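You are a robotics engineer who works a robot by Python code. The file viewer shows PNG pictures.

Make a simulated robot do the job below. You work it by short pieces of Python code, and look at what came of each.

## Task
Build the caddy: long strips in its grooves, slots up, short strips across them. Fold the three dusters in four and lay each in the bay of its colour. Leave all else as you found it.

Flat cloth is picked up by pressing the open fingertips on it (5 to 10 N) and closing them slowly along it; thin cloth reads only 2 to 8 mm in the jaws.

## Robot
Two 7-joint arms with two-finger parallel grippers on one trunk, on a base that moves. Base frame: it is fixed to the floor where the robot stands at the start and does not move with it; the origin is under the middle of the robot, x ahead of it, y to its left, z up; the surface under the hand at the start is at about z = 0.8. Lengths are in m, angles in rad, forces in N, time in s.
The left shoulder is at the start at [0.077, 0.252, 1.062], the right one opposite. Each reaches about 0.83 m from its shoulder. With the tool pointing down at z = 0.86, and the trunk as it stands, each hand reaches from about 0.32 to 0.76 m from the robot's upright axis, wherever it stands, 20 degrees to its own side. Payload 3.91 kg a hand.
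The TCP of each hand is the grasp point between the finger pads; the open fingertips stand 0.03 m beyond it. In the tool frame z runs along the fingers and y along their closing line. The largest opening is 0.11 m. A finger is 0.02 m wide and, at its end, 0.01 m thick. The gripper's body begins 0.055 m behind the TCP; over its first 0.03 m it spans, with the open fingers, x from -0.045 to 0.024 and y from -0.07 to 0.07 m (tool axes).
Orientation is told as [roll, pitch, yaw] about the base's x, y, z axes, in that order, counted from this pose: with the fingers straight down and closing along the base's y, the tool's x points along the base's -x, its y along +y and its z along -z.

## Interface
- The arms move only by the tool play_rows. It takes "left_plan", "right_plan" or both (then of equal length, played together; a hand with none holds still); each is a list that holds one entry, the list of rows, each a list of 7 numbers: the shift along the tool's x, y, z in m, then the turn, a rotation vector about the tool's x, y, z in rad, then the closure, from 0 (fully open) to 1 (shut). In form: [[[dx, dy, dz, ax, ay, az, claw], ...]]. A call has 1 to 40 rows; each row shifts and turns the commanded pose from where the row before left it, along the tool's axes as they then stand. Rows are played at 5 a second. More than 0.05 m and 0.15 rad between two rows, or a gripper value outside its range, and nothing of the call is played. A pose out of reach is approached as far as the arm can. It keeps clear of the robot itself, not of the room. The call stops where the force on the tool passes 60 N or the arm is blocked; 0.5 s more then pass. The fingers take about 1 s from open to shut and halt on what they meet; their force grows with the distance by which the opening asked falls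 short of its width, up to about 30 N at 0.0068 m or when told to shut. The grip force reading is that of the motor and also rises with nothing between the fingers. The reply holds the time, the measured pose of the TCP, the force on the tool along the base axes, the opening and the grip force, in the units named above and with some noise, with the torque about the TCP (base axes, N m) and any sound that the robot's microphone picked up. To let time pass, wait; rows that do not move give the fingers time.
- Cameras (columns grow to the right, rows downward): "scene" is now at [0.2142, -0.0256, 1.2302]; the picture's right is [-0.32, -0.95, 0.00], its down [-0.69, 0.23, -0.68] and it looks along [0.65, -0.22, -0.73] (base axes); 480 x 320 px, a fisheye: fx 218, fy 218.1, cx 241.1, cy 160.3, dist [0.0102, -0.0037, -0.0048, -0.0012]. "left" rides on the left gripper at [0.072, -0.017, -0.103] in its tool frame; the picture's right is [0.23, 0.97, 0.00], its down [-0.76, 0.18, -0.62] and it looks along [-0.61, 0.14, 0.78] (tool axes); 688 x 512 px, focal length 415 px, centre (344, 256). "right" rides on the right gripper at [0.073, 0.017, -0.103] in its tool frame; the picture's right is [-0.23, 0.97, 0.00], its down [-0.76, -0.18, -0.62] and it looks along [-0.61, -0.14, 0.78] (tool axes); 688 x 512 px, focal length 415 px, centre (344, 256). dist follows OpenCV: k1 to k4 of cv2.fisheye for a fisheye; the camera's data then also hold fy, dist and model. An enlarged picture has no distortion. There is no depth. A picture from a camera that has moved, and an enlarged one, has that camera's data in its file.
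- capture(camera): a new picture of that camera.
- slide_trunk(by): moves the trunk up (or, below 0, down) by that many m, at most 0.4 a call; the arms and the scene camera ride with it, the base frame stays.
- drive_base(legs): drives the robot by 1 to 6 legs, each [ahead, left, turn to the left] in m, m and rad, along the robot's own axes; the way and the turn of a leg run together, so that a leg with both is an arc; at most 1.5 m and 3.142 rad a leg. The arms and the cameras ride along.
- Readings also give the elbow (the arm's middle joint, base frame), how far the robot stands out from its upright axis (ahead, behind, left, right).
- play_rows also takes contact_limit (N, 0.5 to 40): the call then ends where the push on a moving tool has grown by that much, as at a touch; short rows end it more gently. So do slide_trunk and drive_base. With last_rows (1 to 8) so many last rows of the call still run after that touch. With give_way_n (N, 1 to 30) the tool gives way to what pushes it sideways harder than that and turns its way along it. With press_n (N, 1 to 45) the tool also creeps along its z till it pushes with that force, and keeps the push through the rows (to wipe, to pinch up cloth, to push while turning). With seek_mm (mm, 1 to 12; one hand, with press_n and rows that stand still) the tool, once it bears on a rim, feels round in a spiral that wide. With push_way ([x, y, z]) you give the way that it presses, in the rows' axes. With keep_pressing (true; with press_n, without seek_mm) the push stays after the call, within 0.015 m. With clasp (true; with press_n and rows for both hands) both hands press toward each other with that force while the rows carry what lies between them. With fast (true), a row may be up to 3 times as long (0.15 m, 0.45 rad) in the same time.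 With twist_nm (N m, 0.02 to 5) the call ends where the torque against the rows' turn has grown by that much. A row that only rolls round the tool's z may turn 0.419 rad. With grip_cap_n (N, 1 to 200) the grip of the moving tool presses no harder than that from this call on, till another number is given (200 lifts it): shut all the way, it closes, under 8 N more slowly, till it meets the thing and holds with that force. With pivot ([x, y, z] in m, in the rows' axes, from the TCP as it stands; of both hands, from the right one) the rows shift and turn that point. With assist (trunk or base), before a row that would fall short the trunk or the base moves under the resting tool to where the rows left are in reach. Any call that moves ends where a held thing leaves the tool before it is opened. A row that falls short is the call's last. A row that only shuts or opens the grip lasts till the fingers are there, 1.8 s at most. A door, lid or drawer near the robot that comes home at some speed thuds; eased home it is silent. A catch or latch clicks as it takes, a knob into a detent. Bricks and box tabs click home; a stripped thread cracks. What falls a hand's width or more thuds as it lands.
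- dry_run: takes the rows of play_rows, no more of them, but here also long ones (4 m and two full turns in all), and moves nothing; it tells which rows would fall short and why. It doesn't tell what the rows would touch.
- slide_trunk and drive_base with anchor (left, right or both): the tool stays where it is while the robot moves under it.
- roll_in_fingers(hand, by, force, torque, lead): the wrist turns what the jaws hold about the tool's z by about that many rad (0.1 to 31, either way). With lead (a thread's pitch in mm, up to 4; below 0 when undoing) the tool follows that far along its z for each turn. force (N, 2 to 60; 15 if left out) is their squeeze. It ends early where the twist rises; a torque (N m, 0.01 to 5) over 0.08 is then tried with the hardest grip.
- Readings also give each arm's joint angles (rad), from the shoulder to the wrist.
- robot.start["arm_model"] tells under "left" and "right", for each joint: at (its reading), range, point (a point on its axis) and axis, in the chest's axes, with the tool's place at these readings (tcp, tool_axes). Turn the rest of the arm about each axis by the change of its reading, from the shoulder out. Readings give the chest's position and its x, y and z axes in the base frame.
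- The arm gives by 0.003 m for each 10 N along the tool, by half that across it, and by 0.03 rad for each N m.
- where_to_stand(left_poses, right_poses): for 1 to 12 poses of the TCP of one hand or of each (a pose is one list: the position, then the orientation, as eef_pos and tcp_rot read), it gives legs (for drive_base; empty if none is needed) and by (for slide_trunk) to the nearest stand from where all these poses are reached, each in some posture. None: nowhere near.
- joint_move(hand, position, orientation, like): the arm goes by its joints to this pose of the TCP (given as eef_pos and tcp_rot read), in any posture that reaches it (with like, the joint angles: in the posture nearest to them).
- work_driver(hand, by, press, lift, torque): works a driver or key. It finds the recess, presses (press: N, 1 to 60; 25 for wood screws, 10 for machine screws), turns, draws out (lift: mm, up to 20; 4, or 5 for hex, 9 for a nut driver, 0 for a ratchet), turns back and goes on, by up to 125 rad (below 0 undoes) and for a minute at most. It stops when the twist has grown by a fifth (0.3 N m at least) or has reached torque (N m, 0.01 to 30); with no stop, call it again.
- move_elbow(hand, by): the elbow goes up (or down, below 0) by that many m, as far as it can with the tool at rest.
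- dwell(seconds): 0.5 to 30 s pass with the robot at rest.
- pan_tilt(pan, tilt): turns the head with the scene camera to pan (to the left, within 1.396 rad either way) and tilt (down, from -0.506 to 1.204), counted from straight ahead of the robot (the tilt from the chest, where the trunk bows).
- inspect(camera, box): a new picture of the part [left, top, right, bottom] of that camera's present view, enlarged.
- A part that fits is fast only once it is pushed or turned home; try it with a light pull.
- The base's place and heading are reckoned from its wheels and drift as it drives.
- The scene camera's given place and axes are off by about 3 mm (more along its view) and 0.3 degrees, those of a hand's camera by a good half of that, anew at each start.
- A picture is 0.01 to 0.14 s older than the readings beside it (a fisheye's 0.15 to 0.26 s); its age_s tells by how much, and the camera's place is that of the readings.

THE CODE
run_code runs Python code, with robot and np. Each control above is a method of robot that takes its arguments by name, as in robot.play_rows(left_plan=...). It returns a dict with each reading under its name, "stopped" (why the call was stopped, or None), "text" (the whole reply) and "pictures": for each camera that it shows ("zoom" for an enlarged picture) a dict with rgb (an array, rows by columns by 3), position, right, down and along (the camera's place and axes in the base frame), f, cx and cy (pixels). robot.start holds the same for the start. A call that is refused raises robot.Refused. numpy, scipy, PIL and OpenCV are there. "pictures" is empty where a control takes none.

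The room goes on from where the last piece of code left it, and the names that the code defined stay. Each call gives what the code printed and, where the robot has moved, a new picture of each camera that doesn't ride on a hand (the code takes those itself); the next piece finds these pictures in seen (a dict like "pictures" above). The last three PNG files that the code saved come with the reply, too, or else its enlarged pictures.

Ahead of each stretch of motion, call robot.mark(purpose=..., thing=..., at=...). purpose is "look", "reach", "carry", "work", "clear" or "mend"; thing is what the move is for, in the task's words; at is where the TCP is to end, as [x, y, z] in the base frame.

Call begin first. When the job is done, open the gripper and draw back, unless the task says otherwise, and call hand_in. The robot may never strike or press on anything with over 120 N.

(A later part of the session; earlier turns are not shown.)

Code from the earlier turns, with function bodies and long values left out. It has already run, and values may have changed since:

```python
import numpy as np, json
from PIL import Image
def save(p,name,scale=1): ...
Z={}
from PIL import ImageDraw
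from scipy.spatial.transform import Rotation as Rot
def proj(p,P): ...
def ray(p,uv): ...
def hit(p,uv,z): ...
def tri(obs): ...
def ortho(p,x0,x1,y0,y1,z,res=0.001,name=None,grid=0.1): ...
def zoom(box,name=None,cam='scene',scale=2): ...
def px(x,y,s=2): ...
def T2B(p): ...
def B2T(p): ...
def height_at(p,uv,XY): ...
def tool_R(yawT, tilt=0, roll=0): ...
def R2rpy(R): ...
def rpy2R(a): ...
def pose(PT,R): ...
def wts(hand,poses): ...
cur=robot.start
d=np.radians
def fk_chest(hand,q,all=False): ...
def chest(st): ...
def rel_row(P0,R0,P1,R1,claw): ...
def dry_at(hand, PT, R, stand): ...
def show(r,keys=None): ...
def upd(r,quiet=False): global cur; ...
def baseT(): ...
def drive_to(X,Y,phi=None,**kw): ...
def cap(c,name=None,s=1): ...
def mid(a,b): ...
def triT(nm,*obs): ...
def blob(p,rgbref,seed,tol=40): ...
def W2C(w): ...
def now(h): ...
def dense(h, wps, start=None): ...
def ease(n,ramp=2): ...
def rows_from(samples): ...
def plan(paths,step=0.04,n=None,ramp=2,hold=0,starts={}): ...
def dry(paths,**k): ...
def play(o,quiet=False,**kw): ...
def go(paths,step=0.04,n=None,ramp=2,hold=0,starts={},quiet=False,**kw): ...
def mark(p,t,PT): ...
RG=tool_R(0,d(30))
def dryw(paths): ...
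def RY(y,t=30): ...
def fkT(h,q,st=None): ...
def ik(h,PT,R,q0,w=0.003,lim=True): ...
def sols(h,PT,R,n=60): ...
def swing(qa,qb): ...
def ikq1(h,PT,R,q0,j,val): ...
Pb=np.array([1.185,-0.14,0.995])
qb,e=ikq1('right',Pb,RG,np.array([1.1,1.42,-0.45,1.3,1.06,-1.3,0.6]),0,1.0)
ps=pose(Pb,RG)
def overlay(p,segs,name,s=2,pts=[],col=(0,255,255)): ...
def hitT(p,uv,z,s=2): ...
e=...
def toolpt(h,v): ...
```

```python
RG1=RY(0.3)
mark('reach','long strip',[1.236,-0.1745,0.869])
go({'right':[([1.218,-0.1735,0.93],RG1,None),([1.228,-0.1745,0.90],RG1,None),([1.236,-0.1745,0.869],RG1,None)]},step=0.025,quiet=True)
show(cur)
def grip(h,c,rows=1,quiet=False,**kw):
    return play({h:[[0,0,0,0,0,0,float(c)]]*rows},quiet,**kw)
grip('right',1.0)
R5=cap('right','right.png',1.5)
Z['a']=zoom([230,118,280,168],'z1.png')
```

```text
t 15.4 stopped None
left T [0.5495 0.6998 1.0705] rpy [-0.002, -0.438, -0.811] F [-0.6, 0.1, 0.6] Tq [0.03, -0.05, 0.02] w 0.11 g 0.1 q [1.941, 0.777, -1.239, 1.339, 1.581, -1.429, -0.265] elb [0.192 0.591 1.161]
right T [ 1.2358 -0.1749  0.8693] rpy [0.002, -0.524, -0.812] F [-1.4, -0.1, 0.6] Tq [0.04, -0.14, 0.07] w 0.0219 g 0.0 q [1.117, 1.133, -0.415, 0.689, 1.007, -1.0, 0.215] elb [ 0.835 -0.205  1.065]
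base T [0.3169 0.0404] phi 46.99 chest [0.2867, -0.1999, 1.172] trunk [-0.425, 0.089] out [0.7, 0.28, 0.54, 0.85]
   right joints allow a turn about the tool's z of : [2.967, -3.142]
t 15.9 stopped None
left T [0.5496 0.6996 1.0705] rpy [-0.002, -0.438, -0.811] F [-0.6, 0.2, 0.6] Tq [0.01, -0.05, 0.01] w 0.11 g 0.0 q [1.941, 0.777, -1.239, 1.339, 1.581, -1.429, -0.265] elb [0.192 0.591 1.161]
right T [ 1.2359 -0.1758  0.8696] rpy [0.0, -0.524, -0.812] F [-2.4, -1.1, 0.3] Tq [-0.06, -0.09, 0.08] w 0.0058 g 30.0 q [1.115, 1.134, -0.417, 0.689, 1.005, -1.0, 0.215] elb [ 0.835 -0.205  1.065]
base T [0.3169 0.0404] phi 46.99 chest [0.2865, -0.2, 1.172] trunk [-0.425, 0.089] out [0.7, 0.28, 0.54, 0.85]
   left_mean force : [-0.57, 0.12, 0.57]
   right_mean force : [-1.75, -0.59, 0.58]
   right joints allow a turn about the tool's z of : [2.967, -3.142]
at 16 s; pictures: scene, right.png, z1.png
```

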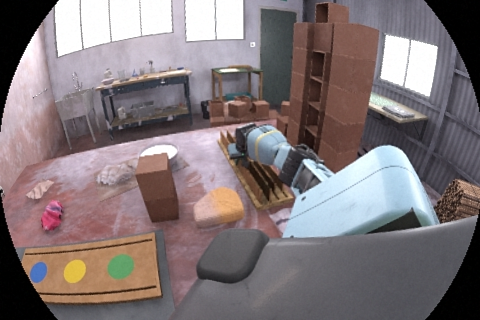

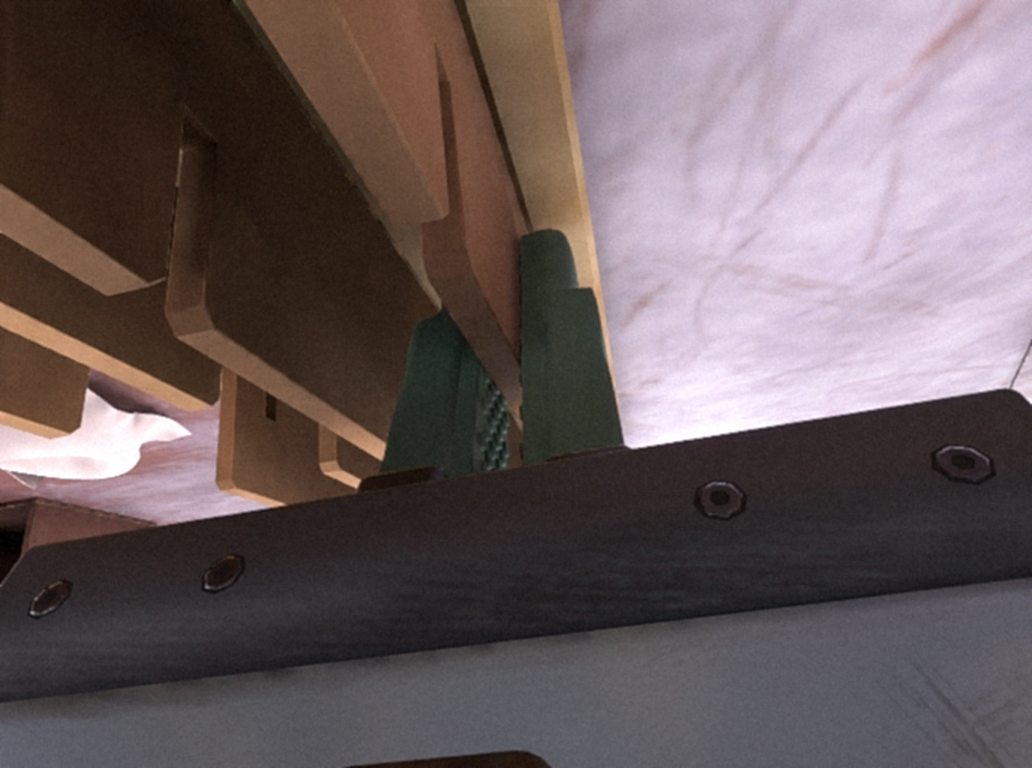

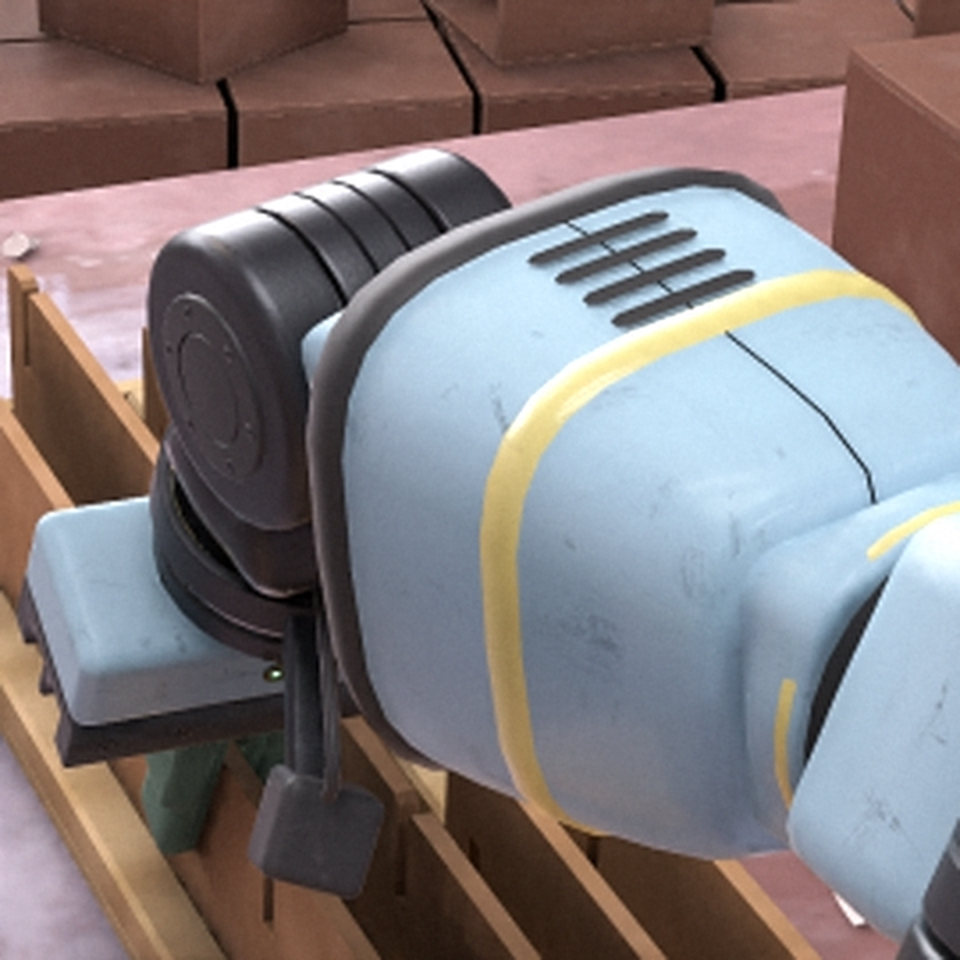

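```python
GP,GR=now('right'); Rg5=R5
OBS={'small':([1.035,0.12,0.8],[1.17,0.235,1.025]),'stack1':([0.925,-0.54,0.8],[1.05,-0.425,1.5]),'stack3':([1.05,-0.7,0.8],[1.7,-0.42,1.6]),'sponge':([0.96,-0.1,0.8],[1.13,0.08,0.88]),'bowl':([1.38,0.05,0.8],[1.65,0.35,0.9])}
def clear_check(h,wps,ptsT,G):
    f,L=dense(h,wps); P0,R0=G; loc=[(R0.T@T2B(np.array(p)-P0)) for p in ptsT]
    best={k:9 for k in OBS}
    for u in np.linspace(0,1,120):
        P,R,_=f(u); Q=np.array([P+B2T(R@l) for l in loc])
        for k,(lo,hi) in OBS.items():
            dd=np.linalg.norm(np.maximum(0,np.maximum(np.array(lo)-Q,Q-np.array(hi))),axis=1).min(); best[k]=min(best[k],dd)
    print({k:round(v,3) for k,v in best.items()})
stripT=[[x,-0.175,z] for x in np.linspace(0.99,1.546,30) for z in (0.808,0.88)]
w=[([1.234,-0.1758,0.90],RG1,None),([1.222,-0.172,0.98],RG1,None),([1.18,-0.09,1.11],RY(10),None),([1.07,0.19,1.15],RY(54),None),([0.96,0.41,1.08],RY(86),None),([0.94,0.466,0.96],RY(90),None),([0.939,0.468,0.905],RY(90),None)]
clear_check('right',w,stripT,(GP,GR))
o=dry({'right':w},step=0.04)
```

```text
{'small': np.float64(0.057), 'stack1': np.float64(0.249), 'stack3': np.float64(0.244), 'sponge': np.float64(0.074), 'bowl': np.float64(0.16)}
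rows 28
every row is in reach
at 16 s; pictures: scene
```

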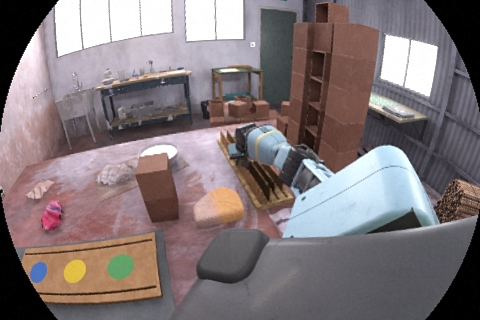

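```python
mark('carry','long strip',[0.939,0.468,0.905])
go({'right':w},step=0.04,ramp=3,hold=2)
mark('look','caddy',[0.939,0.468,0.905])
upd(robot.pan_tilt(pan=-0.2,tilt=0.75),True)
S4=cap('scene','scene.png',3); R6=cap('right','right.png',1.5); L4=cap('left','left.png',1.5)
```

```text
t 22.2 stopped None
left T [0.5496 0.6999 1.0704] rpy [-0.002, -0.438, -0.811] F [-0.5, -0.2, 0.2] Tq [0.04, -0.05, 0.04] w 0.11 g 0.0 q [1.941, 0.777, -1.239, 1.339, 1.581, -1.429, -0.265] elb [0.192 0.591 1.161]
right T [0.9363 0.4674 0.9038] rpy [0.0, -0.516, 0.761] F [-1.2, -0.2, 0.6] Tq [-0.13, 0.01, -0.04] w 0.0058 g 30.1 q [1.573, 0.209, -0.749, 0.756, 0.988, -1.236, -0.469] elb [0.786 0.105 1.05 ]
base T [0.3169 0.0404] phi 46.99 chest [0.2867, -0.1999, 1.1722] trunk [-0.425, 0.089] out [0.77, 0.28, 0.54, 0.38]
   left_mean force : [-0.44, -0.19, 0.24]
   right_mean force : [-1.04, -0.37, 0.42]
   right joints allow a turn about the tool's z of : [3.665, -2.618]
at 24 s; pictures: scene, scene.png, right.png, left.png
```

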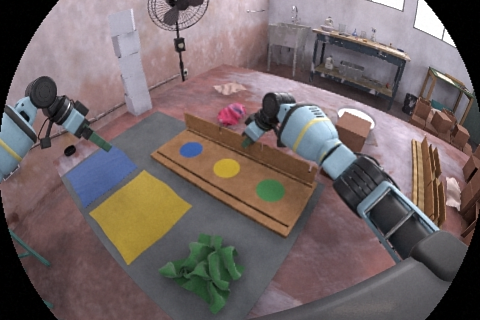

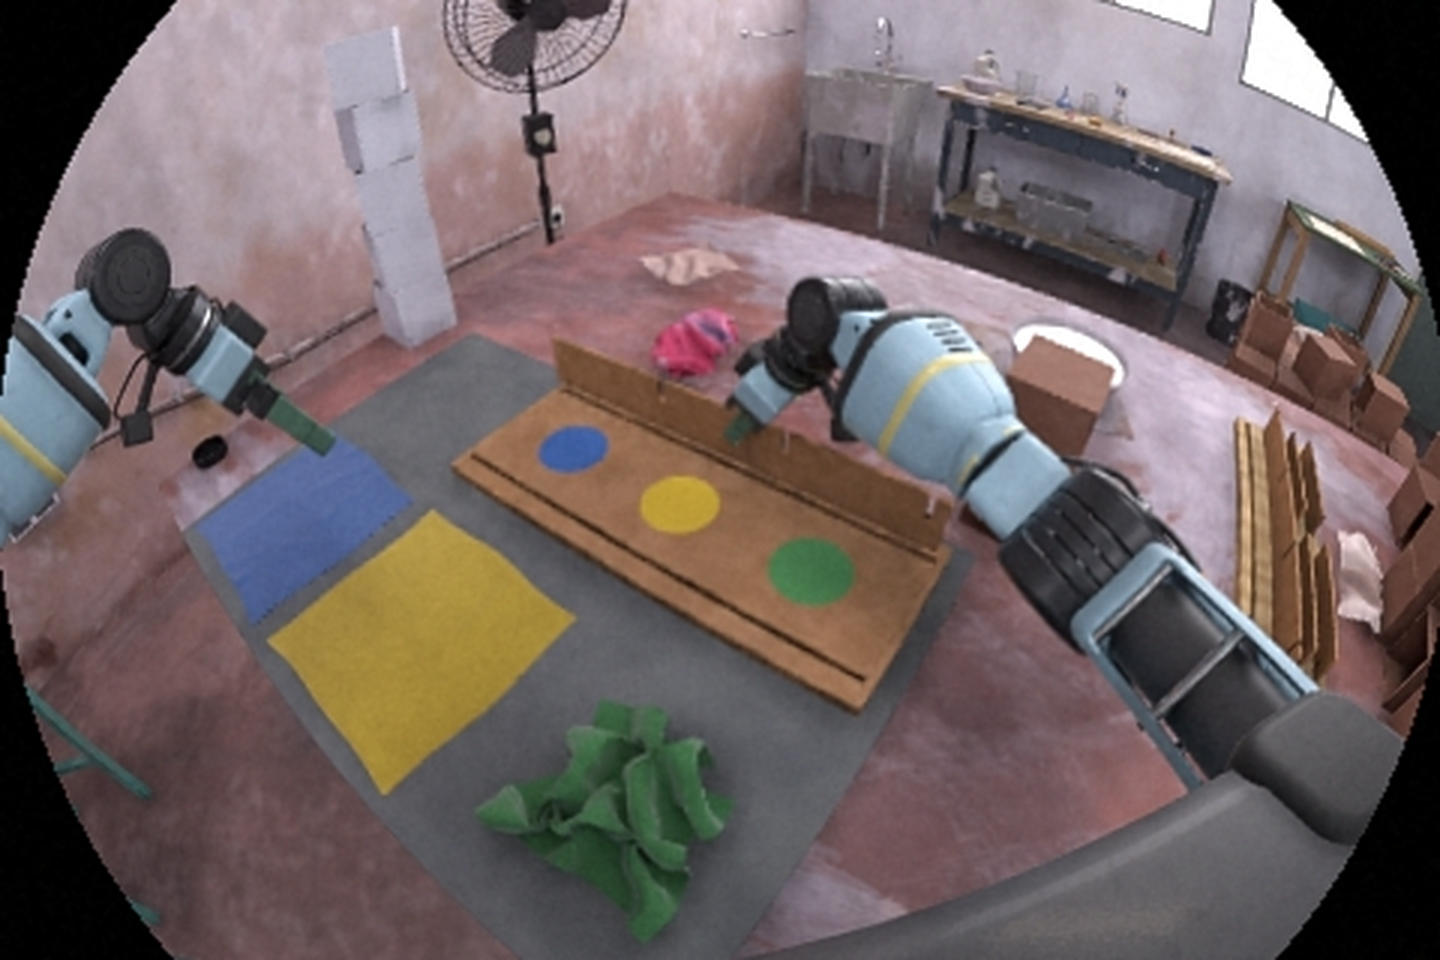

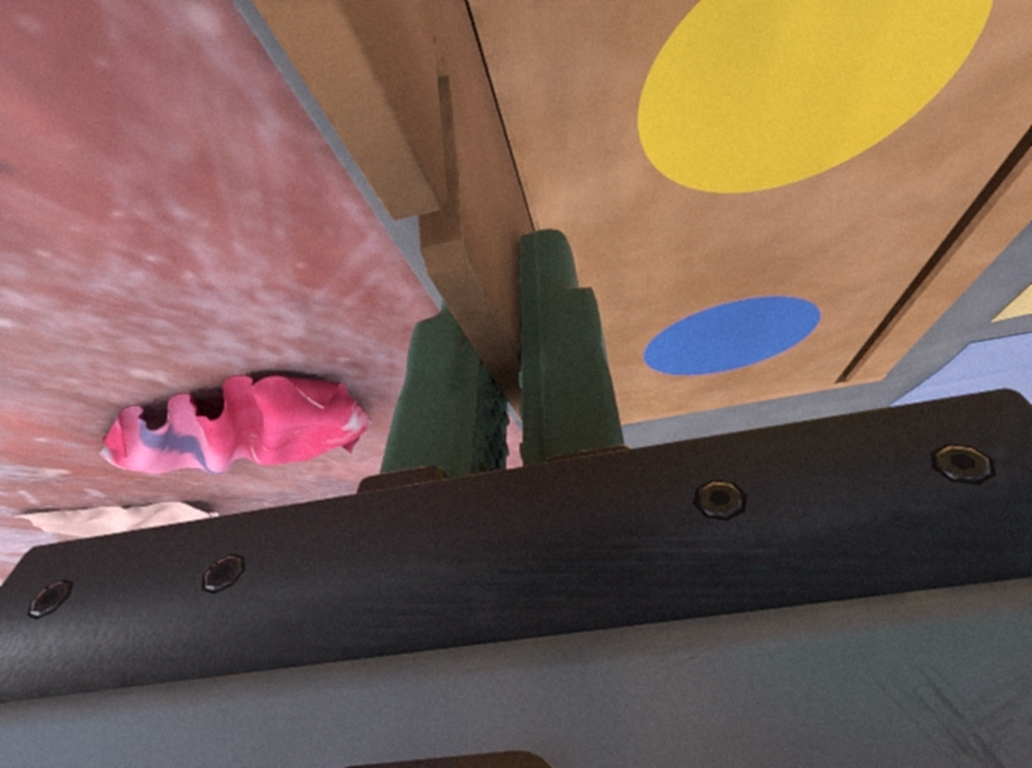

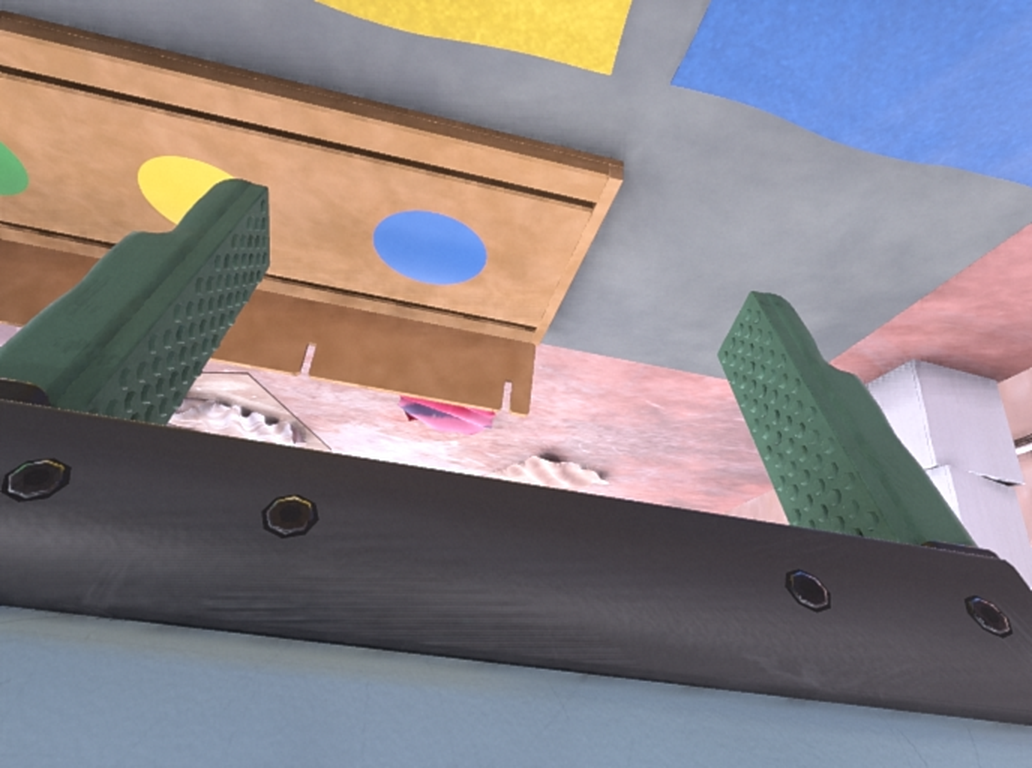

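```python
Z['sR']=zoom([285,158,325,198],'z1.png')
Z['sL']=zoom([168,103,208,143],'z2.png')
Z['lL']=zoom([290,190,410,280],'z3.png','left')
```

```text
at 24 s; pictures: z1.png, z2.png, z3.png
```

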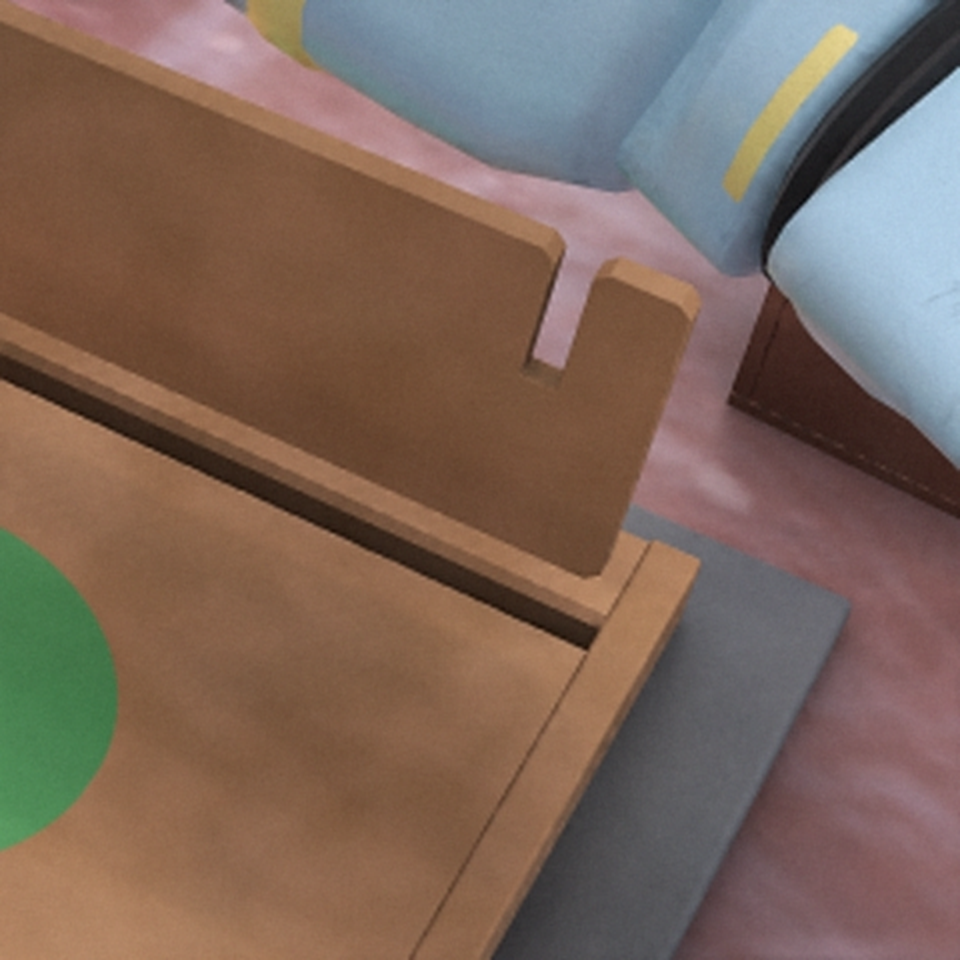

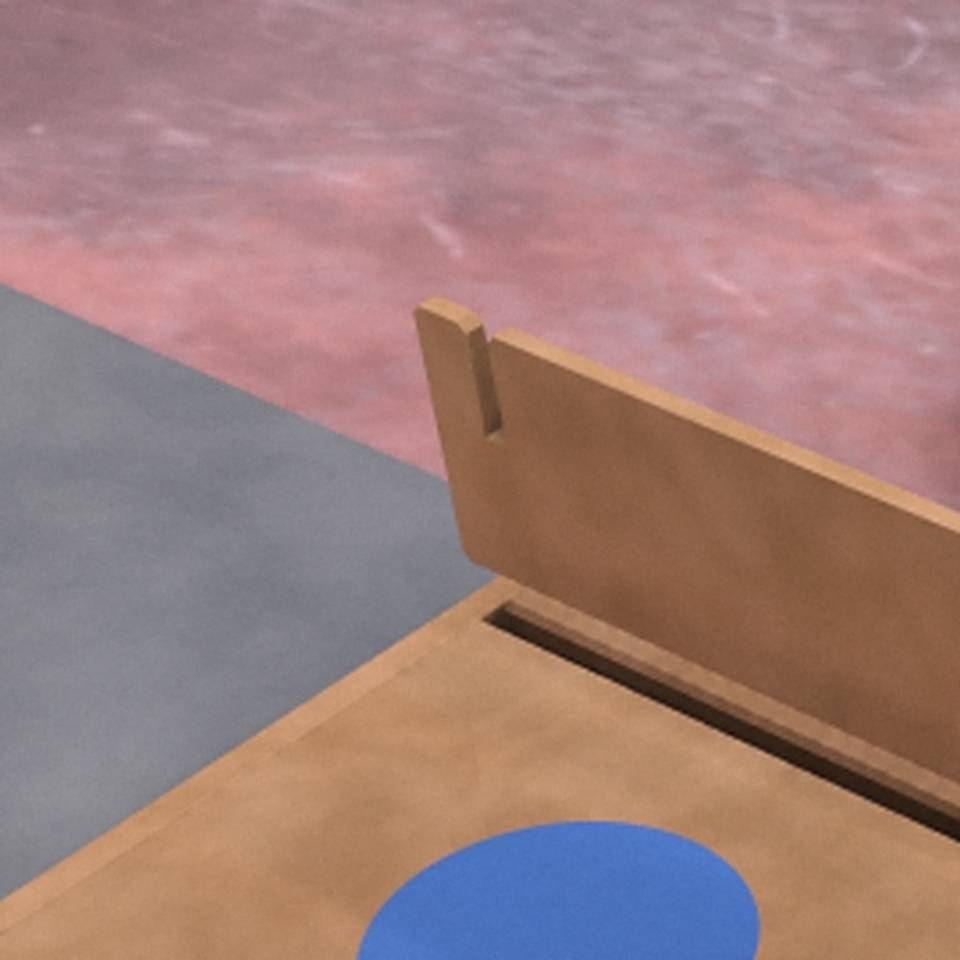

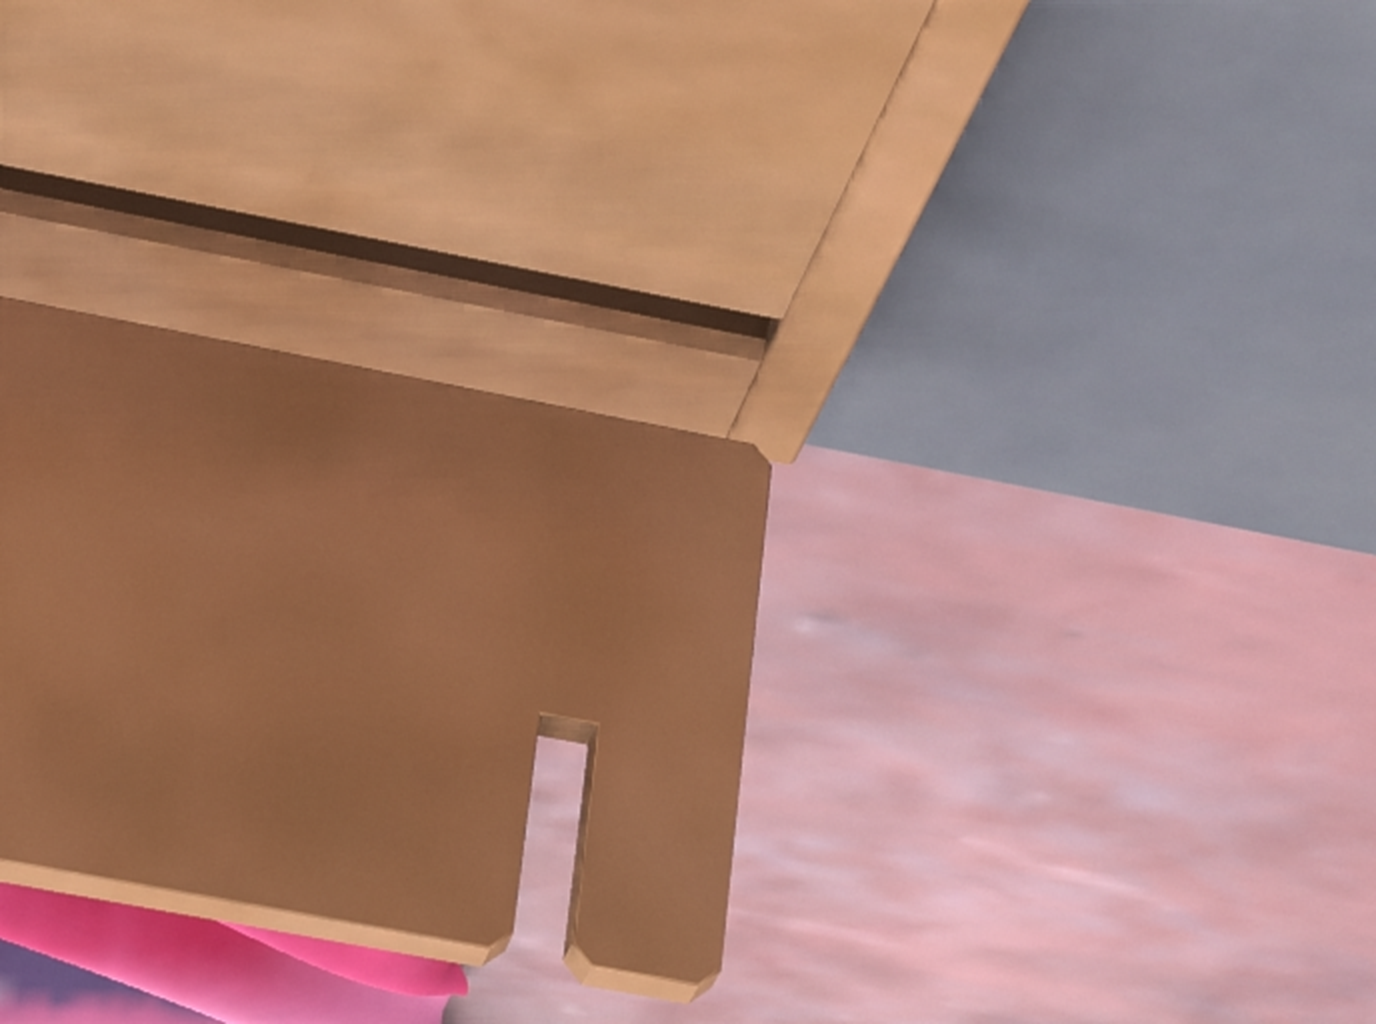

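```python
A=triT('strip L bottom',(Z['lL'],px(753,444)),(Z['sL'],px(472,563)))
A2=triT('strip L chamf',(Z['lL'],px(772,467)),(Z['sL'],px(462,549)))
A3=triT('strip L slot bottom',(Z['lL'],px(599,723)),(Z['sL'],px(485,434)))
A4=triT('strip L top',(Z['lL'],px(721,967)),(Z['sL'],px(415,315)))
G1=triT('groove L near',(Z['lL'],px(779,319)),(Z['sL'],px(482,620)))
G2=triT('groove L far',(Z['lL'],px(762,360)),(Z['sL'],px(511,601)))
zc=(G1[2]+G2[2])/2
def hitX(p,uv,X,s=2,ax=0):
    o=B2T(p['position']); dd=B2T(ray(p,px(*uv,s))); return o+dd*(X-o[ax])/dd[ax]
print('scene L groove',hitT(Z['sL'],(482,620),zc),hitT(Z['sL'],(511,601),zc))
print('scene R groove',hitT(Z['sR'],(588,652),zc),hitT(Z['sR'],(608,616),zc))
for X in [0.932,0.936,0.94]:
    print(X,'R bottom',hitX(Z['sR'],(582,576),X),'chamf',hitX(Z['sR'],(602,572),X),'L bottom',hitX(Z['sL'],(472,563),X),hitX(Z['sL'],(462,549),X))
Z['rz']=zoom([250,0,450,165],'z1.png','right')
Z['rz2']=zoom([500,70,688,280],'z2.png','right')
```

```text
strip L bottom [0.923  0.7729 0.8454] [array([ 2. , 11.4]), array([0.3, 5.7])]
strip L chamf [0.923  0.7755 0.8483] [array([ 2.1, 12.1]), array([0.3, 6.1])]
strip L slot bottom [0.9232 0.7583 0.8868] [array([ 2.5, 13.5]), array([0.7, 6.9])]
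strip L top [0.9238 0.7753 0.9135] [array([2.1, 9.8]), array([0.7, 5. ])]
groove L near [0.9238 0.7747 0.8271] [array([ 2. , 12.2]), array([0.2, 6.1])]
groove L far [0.934  0.7751 0.8269] [array([ 2., 12.]), array([0.2, 6.1])]
scene L groove [0.9276 0.7788 0.827 ] [0.9376 0.7789 0.827 ]
scene R groove [0.9301 0.2276 0.827 ] [0.9405 0.2278 0.827 ]
0.932 R bottom [0.932  0.2333 0.8429] chamf [0.932  0.2303 0.846 ] L bottom [0.932  0.7838 0.8396] [0.932  0.7866 0.8427]
0.936 R bottom [0.936  0.2339 0.8387] chamf [0.936  0.2308 0.8419] L bottom [0.936  0.789  0.8354] [0.936  0.7918 0.8385]
0.94 R bottom [0.94   0.2345 0.8345] chamf [0.94   0.2313 0.8377] L bottom [0.94   0.7942 0.8311] [0.94   0.797  0.8343]
at 24 s; pictures: z1.png, z2.png
```

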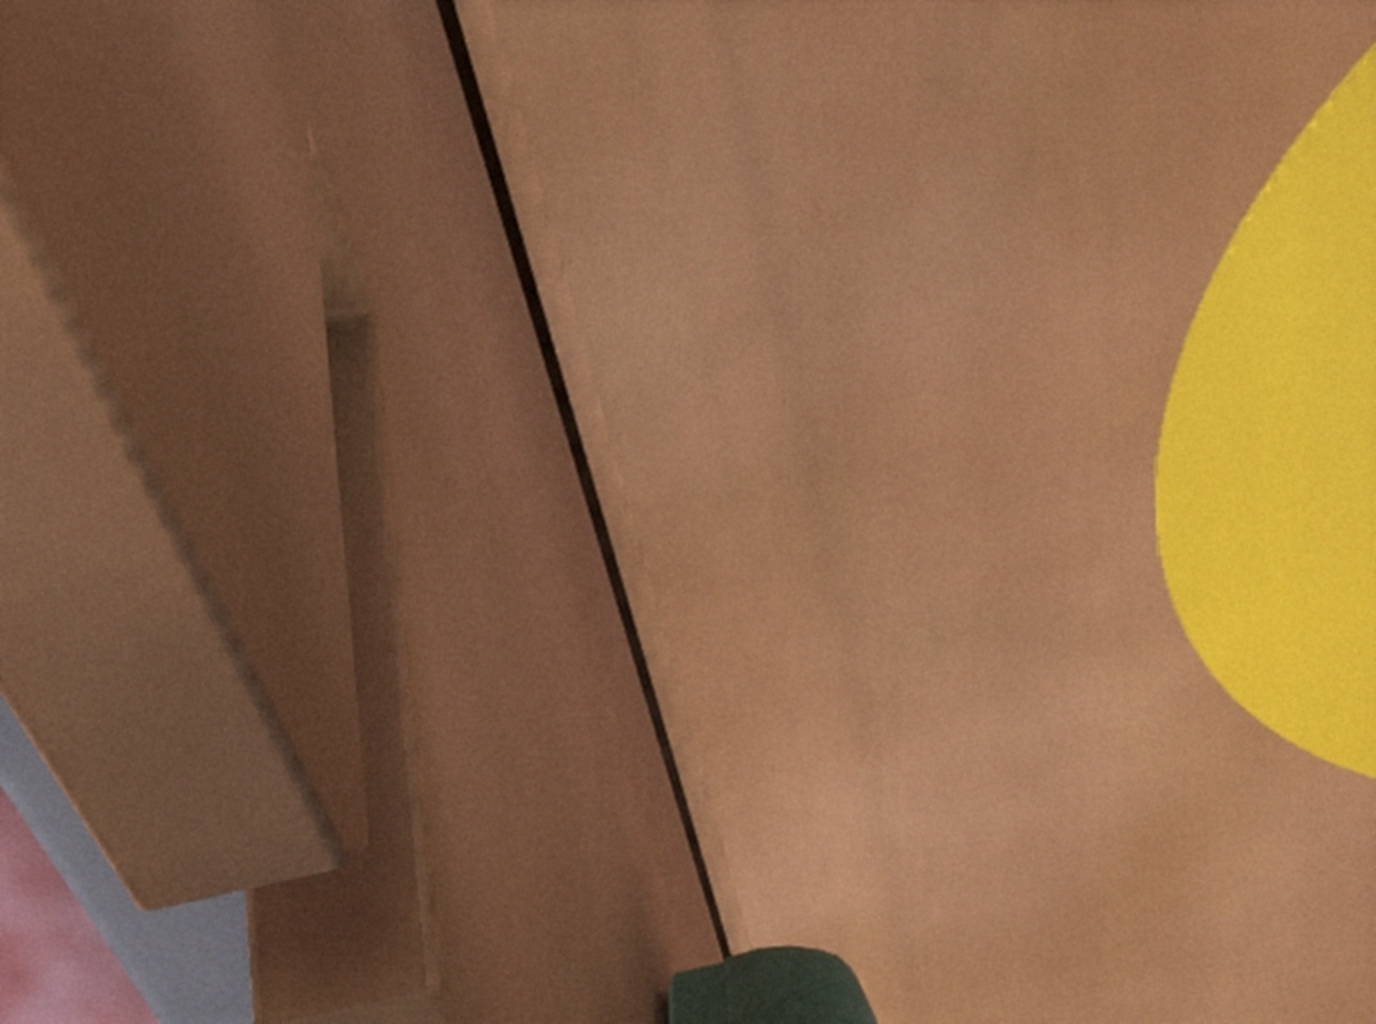

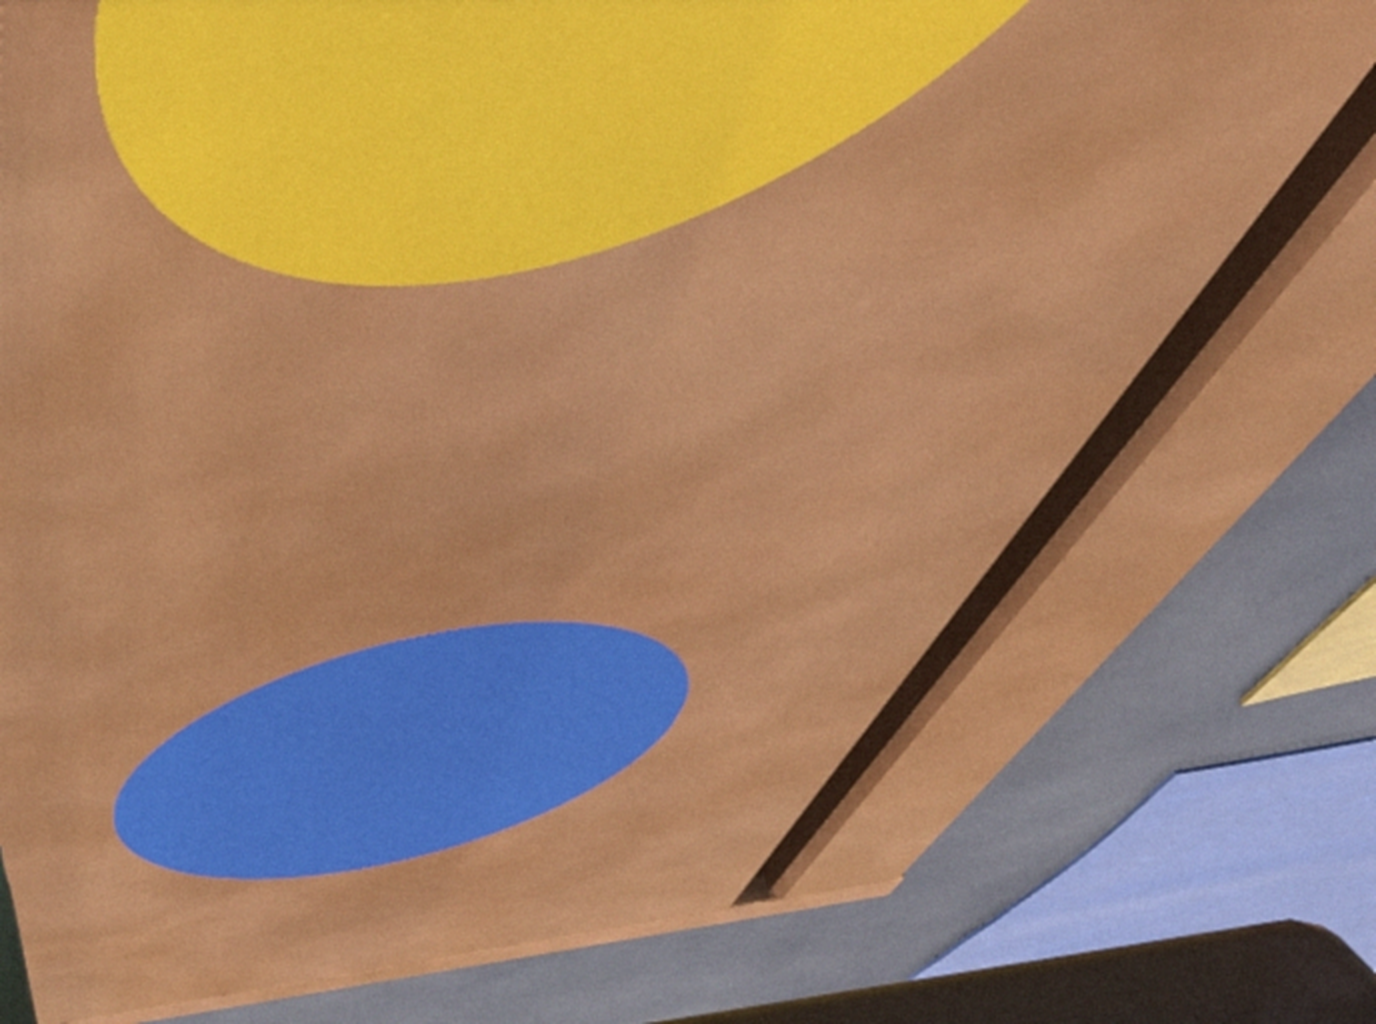

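```python
for z in [0.82,0.823,0.826]:
    a=hitT(Z['rz'],(455,0),z-0.002); b=hitT(Z['rz'],(731,955),z-0.002)
    c=hitT(Z['rz2'],(733,905),z); e=hitT(Z['rz2'],(1375,62),z); c2=hitT(Z['rz2'],(783,897),z); e2=hitT(Z['rz2'],(1375,176),z)
    print(z,'far wall',a,b,np.degrees(np.arctan2(*(b-a)[1::-1])),'near groove',c,e,np.degrees(np.arctan2(*(c-e)[1::-1])),c2,e2)
    for nm,seed in [('y',(540,60)),('b',(490,222))]:
        cc=blob(R6,None,seed,30); cc=cc[cc[:,1]>1]; P=np.array([B2T(hit(R6,uv,z)) for uv in cc])[:,:2]
        s=np.linalg.lstsq(np.c_[2*P,np.ones(len(P))],(P**2).sum(1),rcond=None)[0]; print('   ',nm,s[:2],np.sqrt(s[2]+s[:2]@s[:2]))
for z in [0.84,0.843,0.846]:
    a=hitT(Z['rz'],(436,0),z); b=hitT(Z['rz'],(723,958),z); print('strip bottom',a,b,np.degrees(np.arctan2(*(b-a)[1::-1])))
P,R=now('right'); print(P,B2T(R[:,1]))
for z in [0.912,0.915]:
    a=hitT(Z['rz'],(0,150),z); b=hitT(Z['rz'],(338,866),z);a2=hitT(Z['rz'],(0,692),z); b2=hitT(Z['rz'],(145,910),z); print('strip top',a,b,a2,b2,np.degrees(np.arctan2(*(b-a)[1::-1])))
```

```text
0.82 far wall [0.9338 0.4537 0.818 ] [0.9337 0.5469 0.818 ] 90.0758341203019 near groove [0.7664 0.7837 0.82  ] [0.7669 0.5441 0.82  ] 90.10142969643114 [0.7564 0.784  0.82  ] [0.7564 0.5644 0.82  ]
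    y [0.8492 0.5019] 0.0460174176674264
    b [0.8492 0.6761] 0.04343586730382633
0.823 far wall [0.9335 0.4515 0.821 ] [0.9333 0.5427 0.821 ] 90.07583412030185 near groove [0.7698 0.7743 0.823 ] [0.7702 0.54   0.823 ] 90.10142969643113 [0.7599 0.7746 0.823 ] [0.7599 0.5598 0.823 ]
    y [0.8507 0.4987] 0.04501120591083447
    b [0.8507 0.669 ] 0.04248610344151405
0.826 far wall [0.9331 0.4494 0.824 ] [0.933  0.5386 0.824 ] 90.0758341203017 near groove [0.7731 0.7649 0.826 ] [0.7735 0.5359 0.826 ] 90.10142969643111 [0.7635 0.7652 0.826 ] [0.7635 0.5552 0.826 ]
    y [0.8522 0.4954] 0.04400499415427534
    b [0.8522 0.662 ] 0.04153633957916927
strip bottom [0.9323 0.4378 0.84  ] [0.9319 0.5166 0.84  ] 90.2394535005037
strip bottom [0.9319 0.4356 0.843 ] [0.9316 0.5125 0.843 ] 90.2394535005036
strip bottom [0.9316 0.4335 0.846 ] [0.9313 0.5083 0.846 ] 90.23945350050366
[0.9363 0.4674 0.9035] [-1.     -0.0044  0.    ]
strip top [0.9327 0.3872 0.912 ] [0.933  0.4094 0.912 ] [0.9387 0.4006 0.912 ] [0.9385 0.4094 0.912 ] 89.0763424477827
strip top [0.9317 0.3851 0.915 ] [0.9321 0.4058 0.915 ] [0.9374 0.3975 0.915 ] [0.9372 0.4058 0.915 ] 89.07634244778255
at 24 s; pictures: none, as the robot has not moved
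```

```python
def RZ(deg): return Rot.from_euler('z',d(deg)).as_matrix()
P,R=now('right'); R1=RZ(-0.15)@R
mark('carry','long strip',P+[0.0023,-0.0015,-0.034])
r=go({'right':[(P+[0.0023,-0.0015,-0.010],R1,None),(P+[0.0023,-0.0015,-0.040],R1,None)]},step=0.005,ramp=0,contact_limit=8)
print(r['text'][:300])
Z['sR']=zoom([285,160,325,200],'z1.png')
Z['lL']=zoom([290,190,410,280],'z3.png','left')
```

```text
t 26.0 stopped stopped in row 8 (right hand): the force on the tool changed by as much as was asked; the commanded pose now lies on the row's line, as far along as the tool got
left T [0.5494 0.6997 1.0705] rpy [-0.002, -0.438, -0.811] F [-0.5, 0.0, -0.1] Tq [0.01, -0.06, 0.02] w 0.11 g 0.1 q [1.941, 0.777, -1.239, 1.339, 1.581, -1.429, -0.265] elb [0.192 0.591 1.161]
right T [0.9383 0.4656 0.8775] rpy [0.002, -0.529, 0.758] F [-3.3, -1.0, -1.2] Tq [0.2, -0.18, -0.06] w 0.0058 g 30.6 q [1.541, 0.199, -0.737, 0.716, 0.986, -1.18, -0.51] elb [0.782 0.104 1.04 ]
base T [0.3169 0.0404] phi 46.99 chest [0.2865, -0.1999, 1.172] trunk [-0.425, 0.089] out [0.77, 0.28, 0.54, 0.37]
   right joints allow a turn about the tool's z of : [3.665, -2.443]
   stopped in row 8 (right hand) : the force on the tool changed by as much as was asked; the commanded pose now lies on the row's line, as far along as the tool got
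time: 26.0
left_eef_pos: [0.886, 0.0808, 1.0705]
left_tcp_rot: [-0.002, -0.438, -0.811]
left_ft_force: [-0.5, 0.0, -0.1]
left_ft_torque: [0.01, -0.06, 0.02]
left_gripper_width: 0.11
left_grasp_force: 0.1
left_joint angles: [1.941, 0.777, -1.239, 1.339, 1.581, -1.429, -0.265]
left_elbow: [0.562, 0.26
at 26 s; pictures: scene, z1.png, z3.png
```

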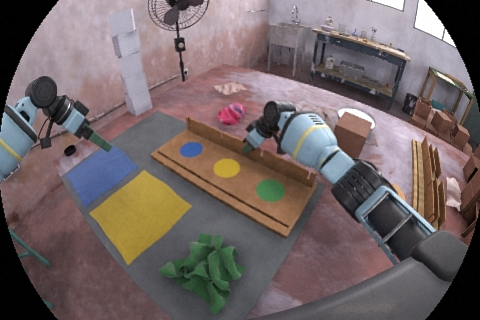

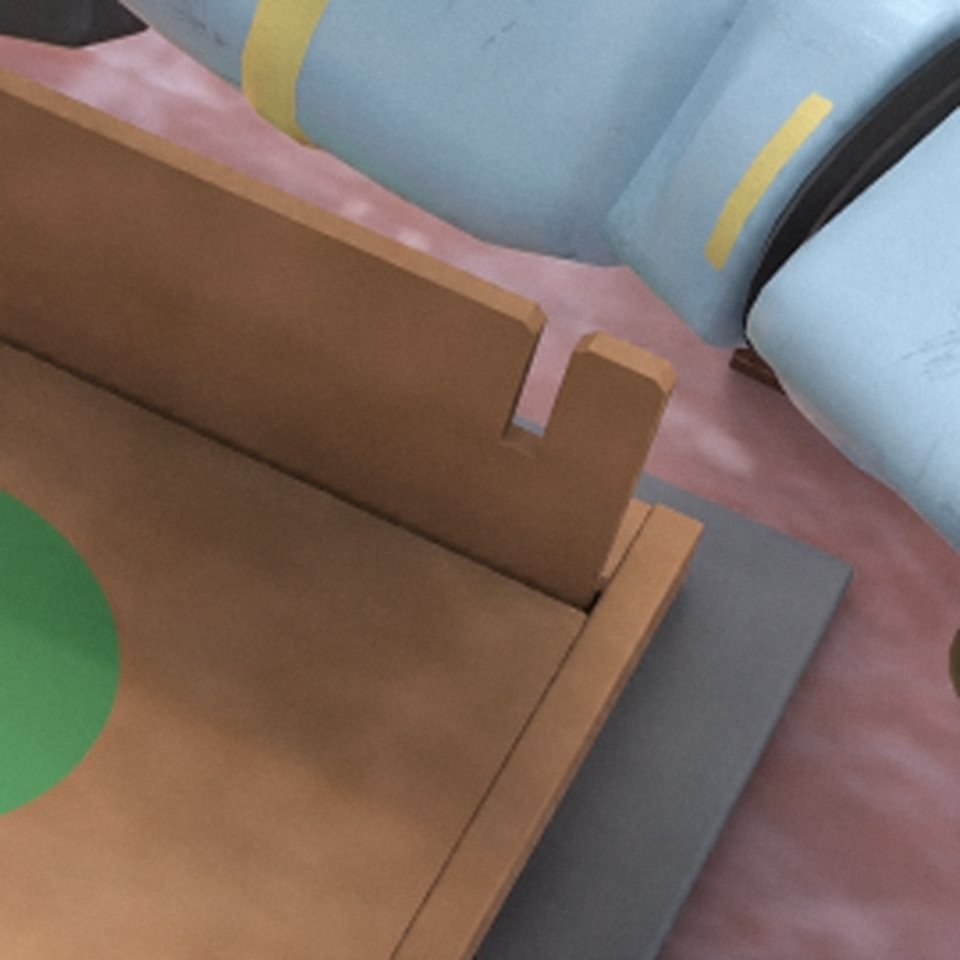

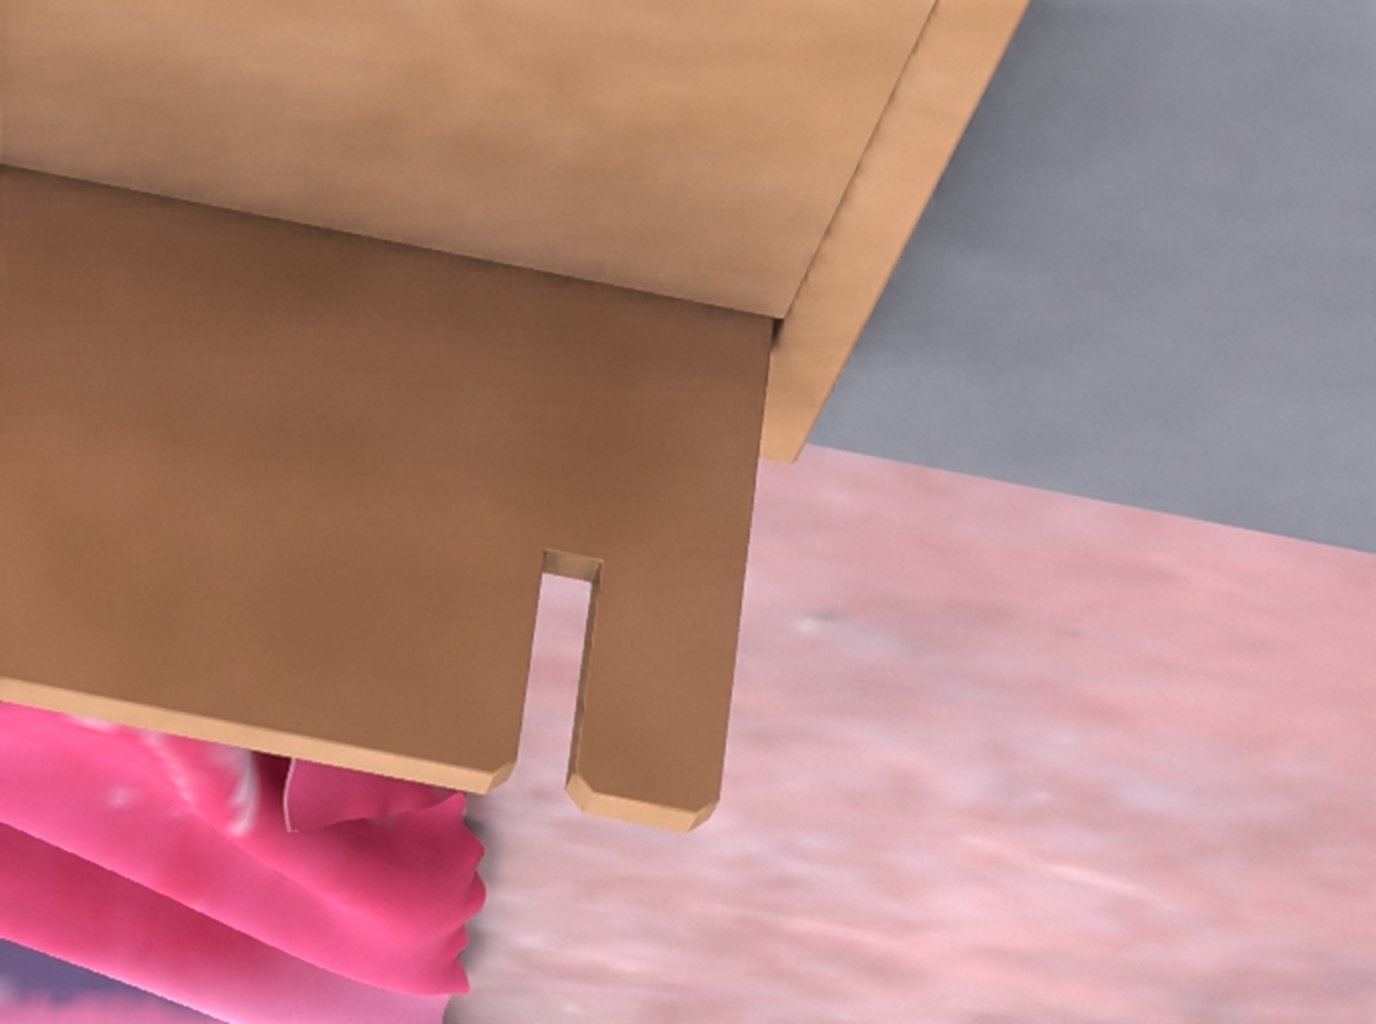

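```python
def top_heights():
    pass
P,R=now('right')
mark('work','long strip',P+[0,0,-0.006])
r=go({'right':[(P+[0,0,-0.016],R,None)]},step=0.0025,ramp=0,contact_limit=25)
Z['sR']=zoom([285,160,325,200],'z1.png')
Z['sL']=zoom([168,103,208,143],'z2.png')
Z['lL']=zoom([290,190,410,280],'z3.png','left')
```

```text
t 27.6 stopped None
left T [0.5484 0.6989 1.0708] rpy [0.0, -0.438, -0.811] F [-0.7, 0.0, 0.1] Tq [0.01, -0.08, 0.03] w 0.11 g 0.0 q [1.939, 0.777, -1.239, 1.339, 1.581, -1.428, -0.265] elb [0.192 0.59  1.161]
right T [0.9379 0.4663 0.8739] rpy [-0.002, -0.525, 0.761] F [-3.2, -0.2, 17.9] Tq [-0.11, 0.14, -0.06] w 0.0058 g 29.8 q [1.545, 0.185, -0.737, 0.681, 0.984, -1.166, -0.527] elb [0.779 0.107 1.042]
base T [0.3169 0.0404] phi 46.99 chest [0.2848, -0.1995, 1.1724] trunk [-0.425, 0.089] out [0.77, 0.28, 0.54, 0.37]
   right joints allow a turn about the tool's z of : [3.665, -2.443]
at 28 s; pictures: scene, z1.png, z2.png, z3.png
```

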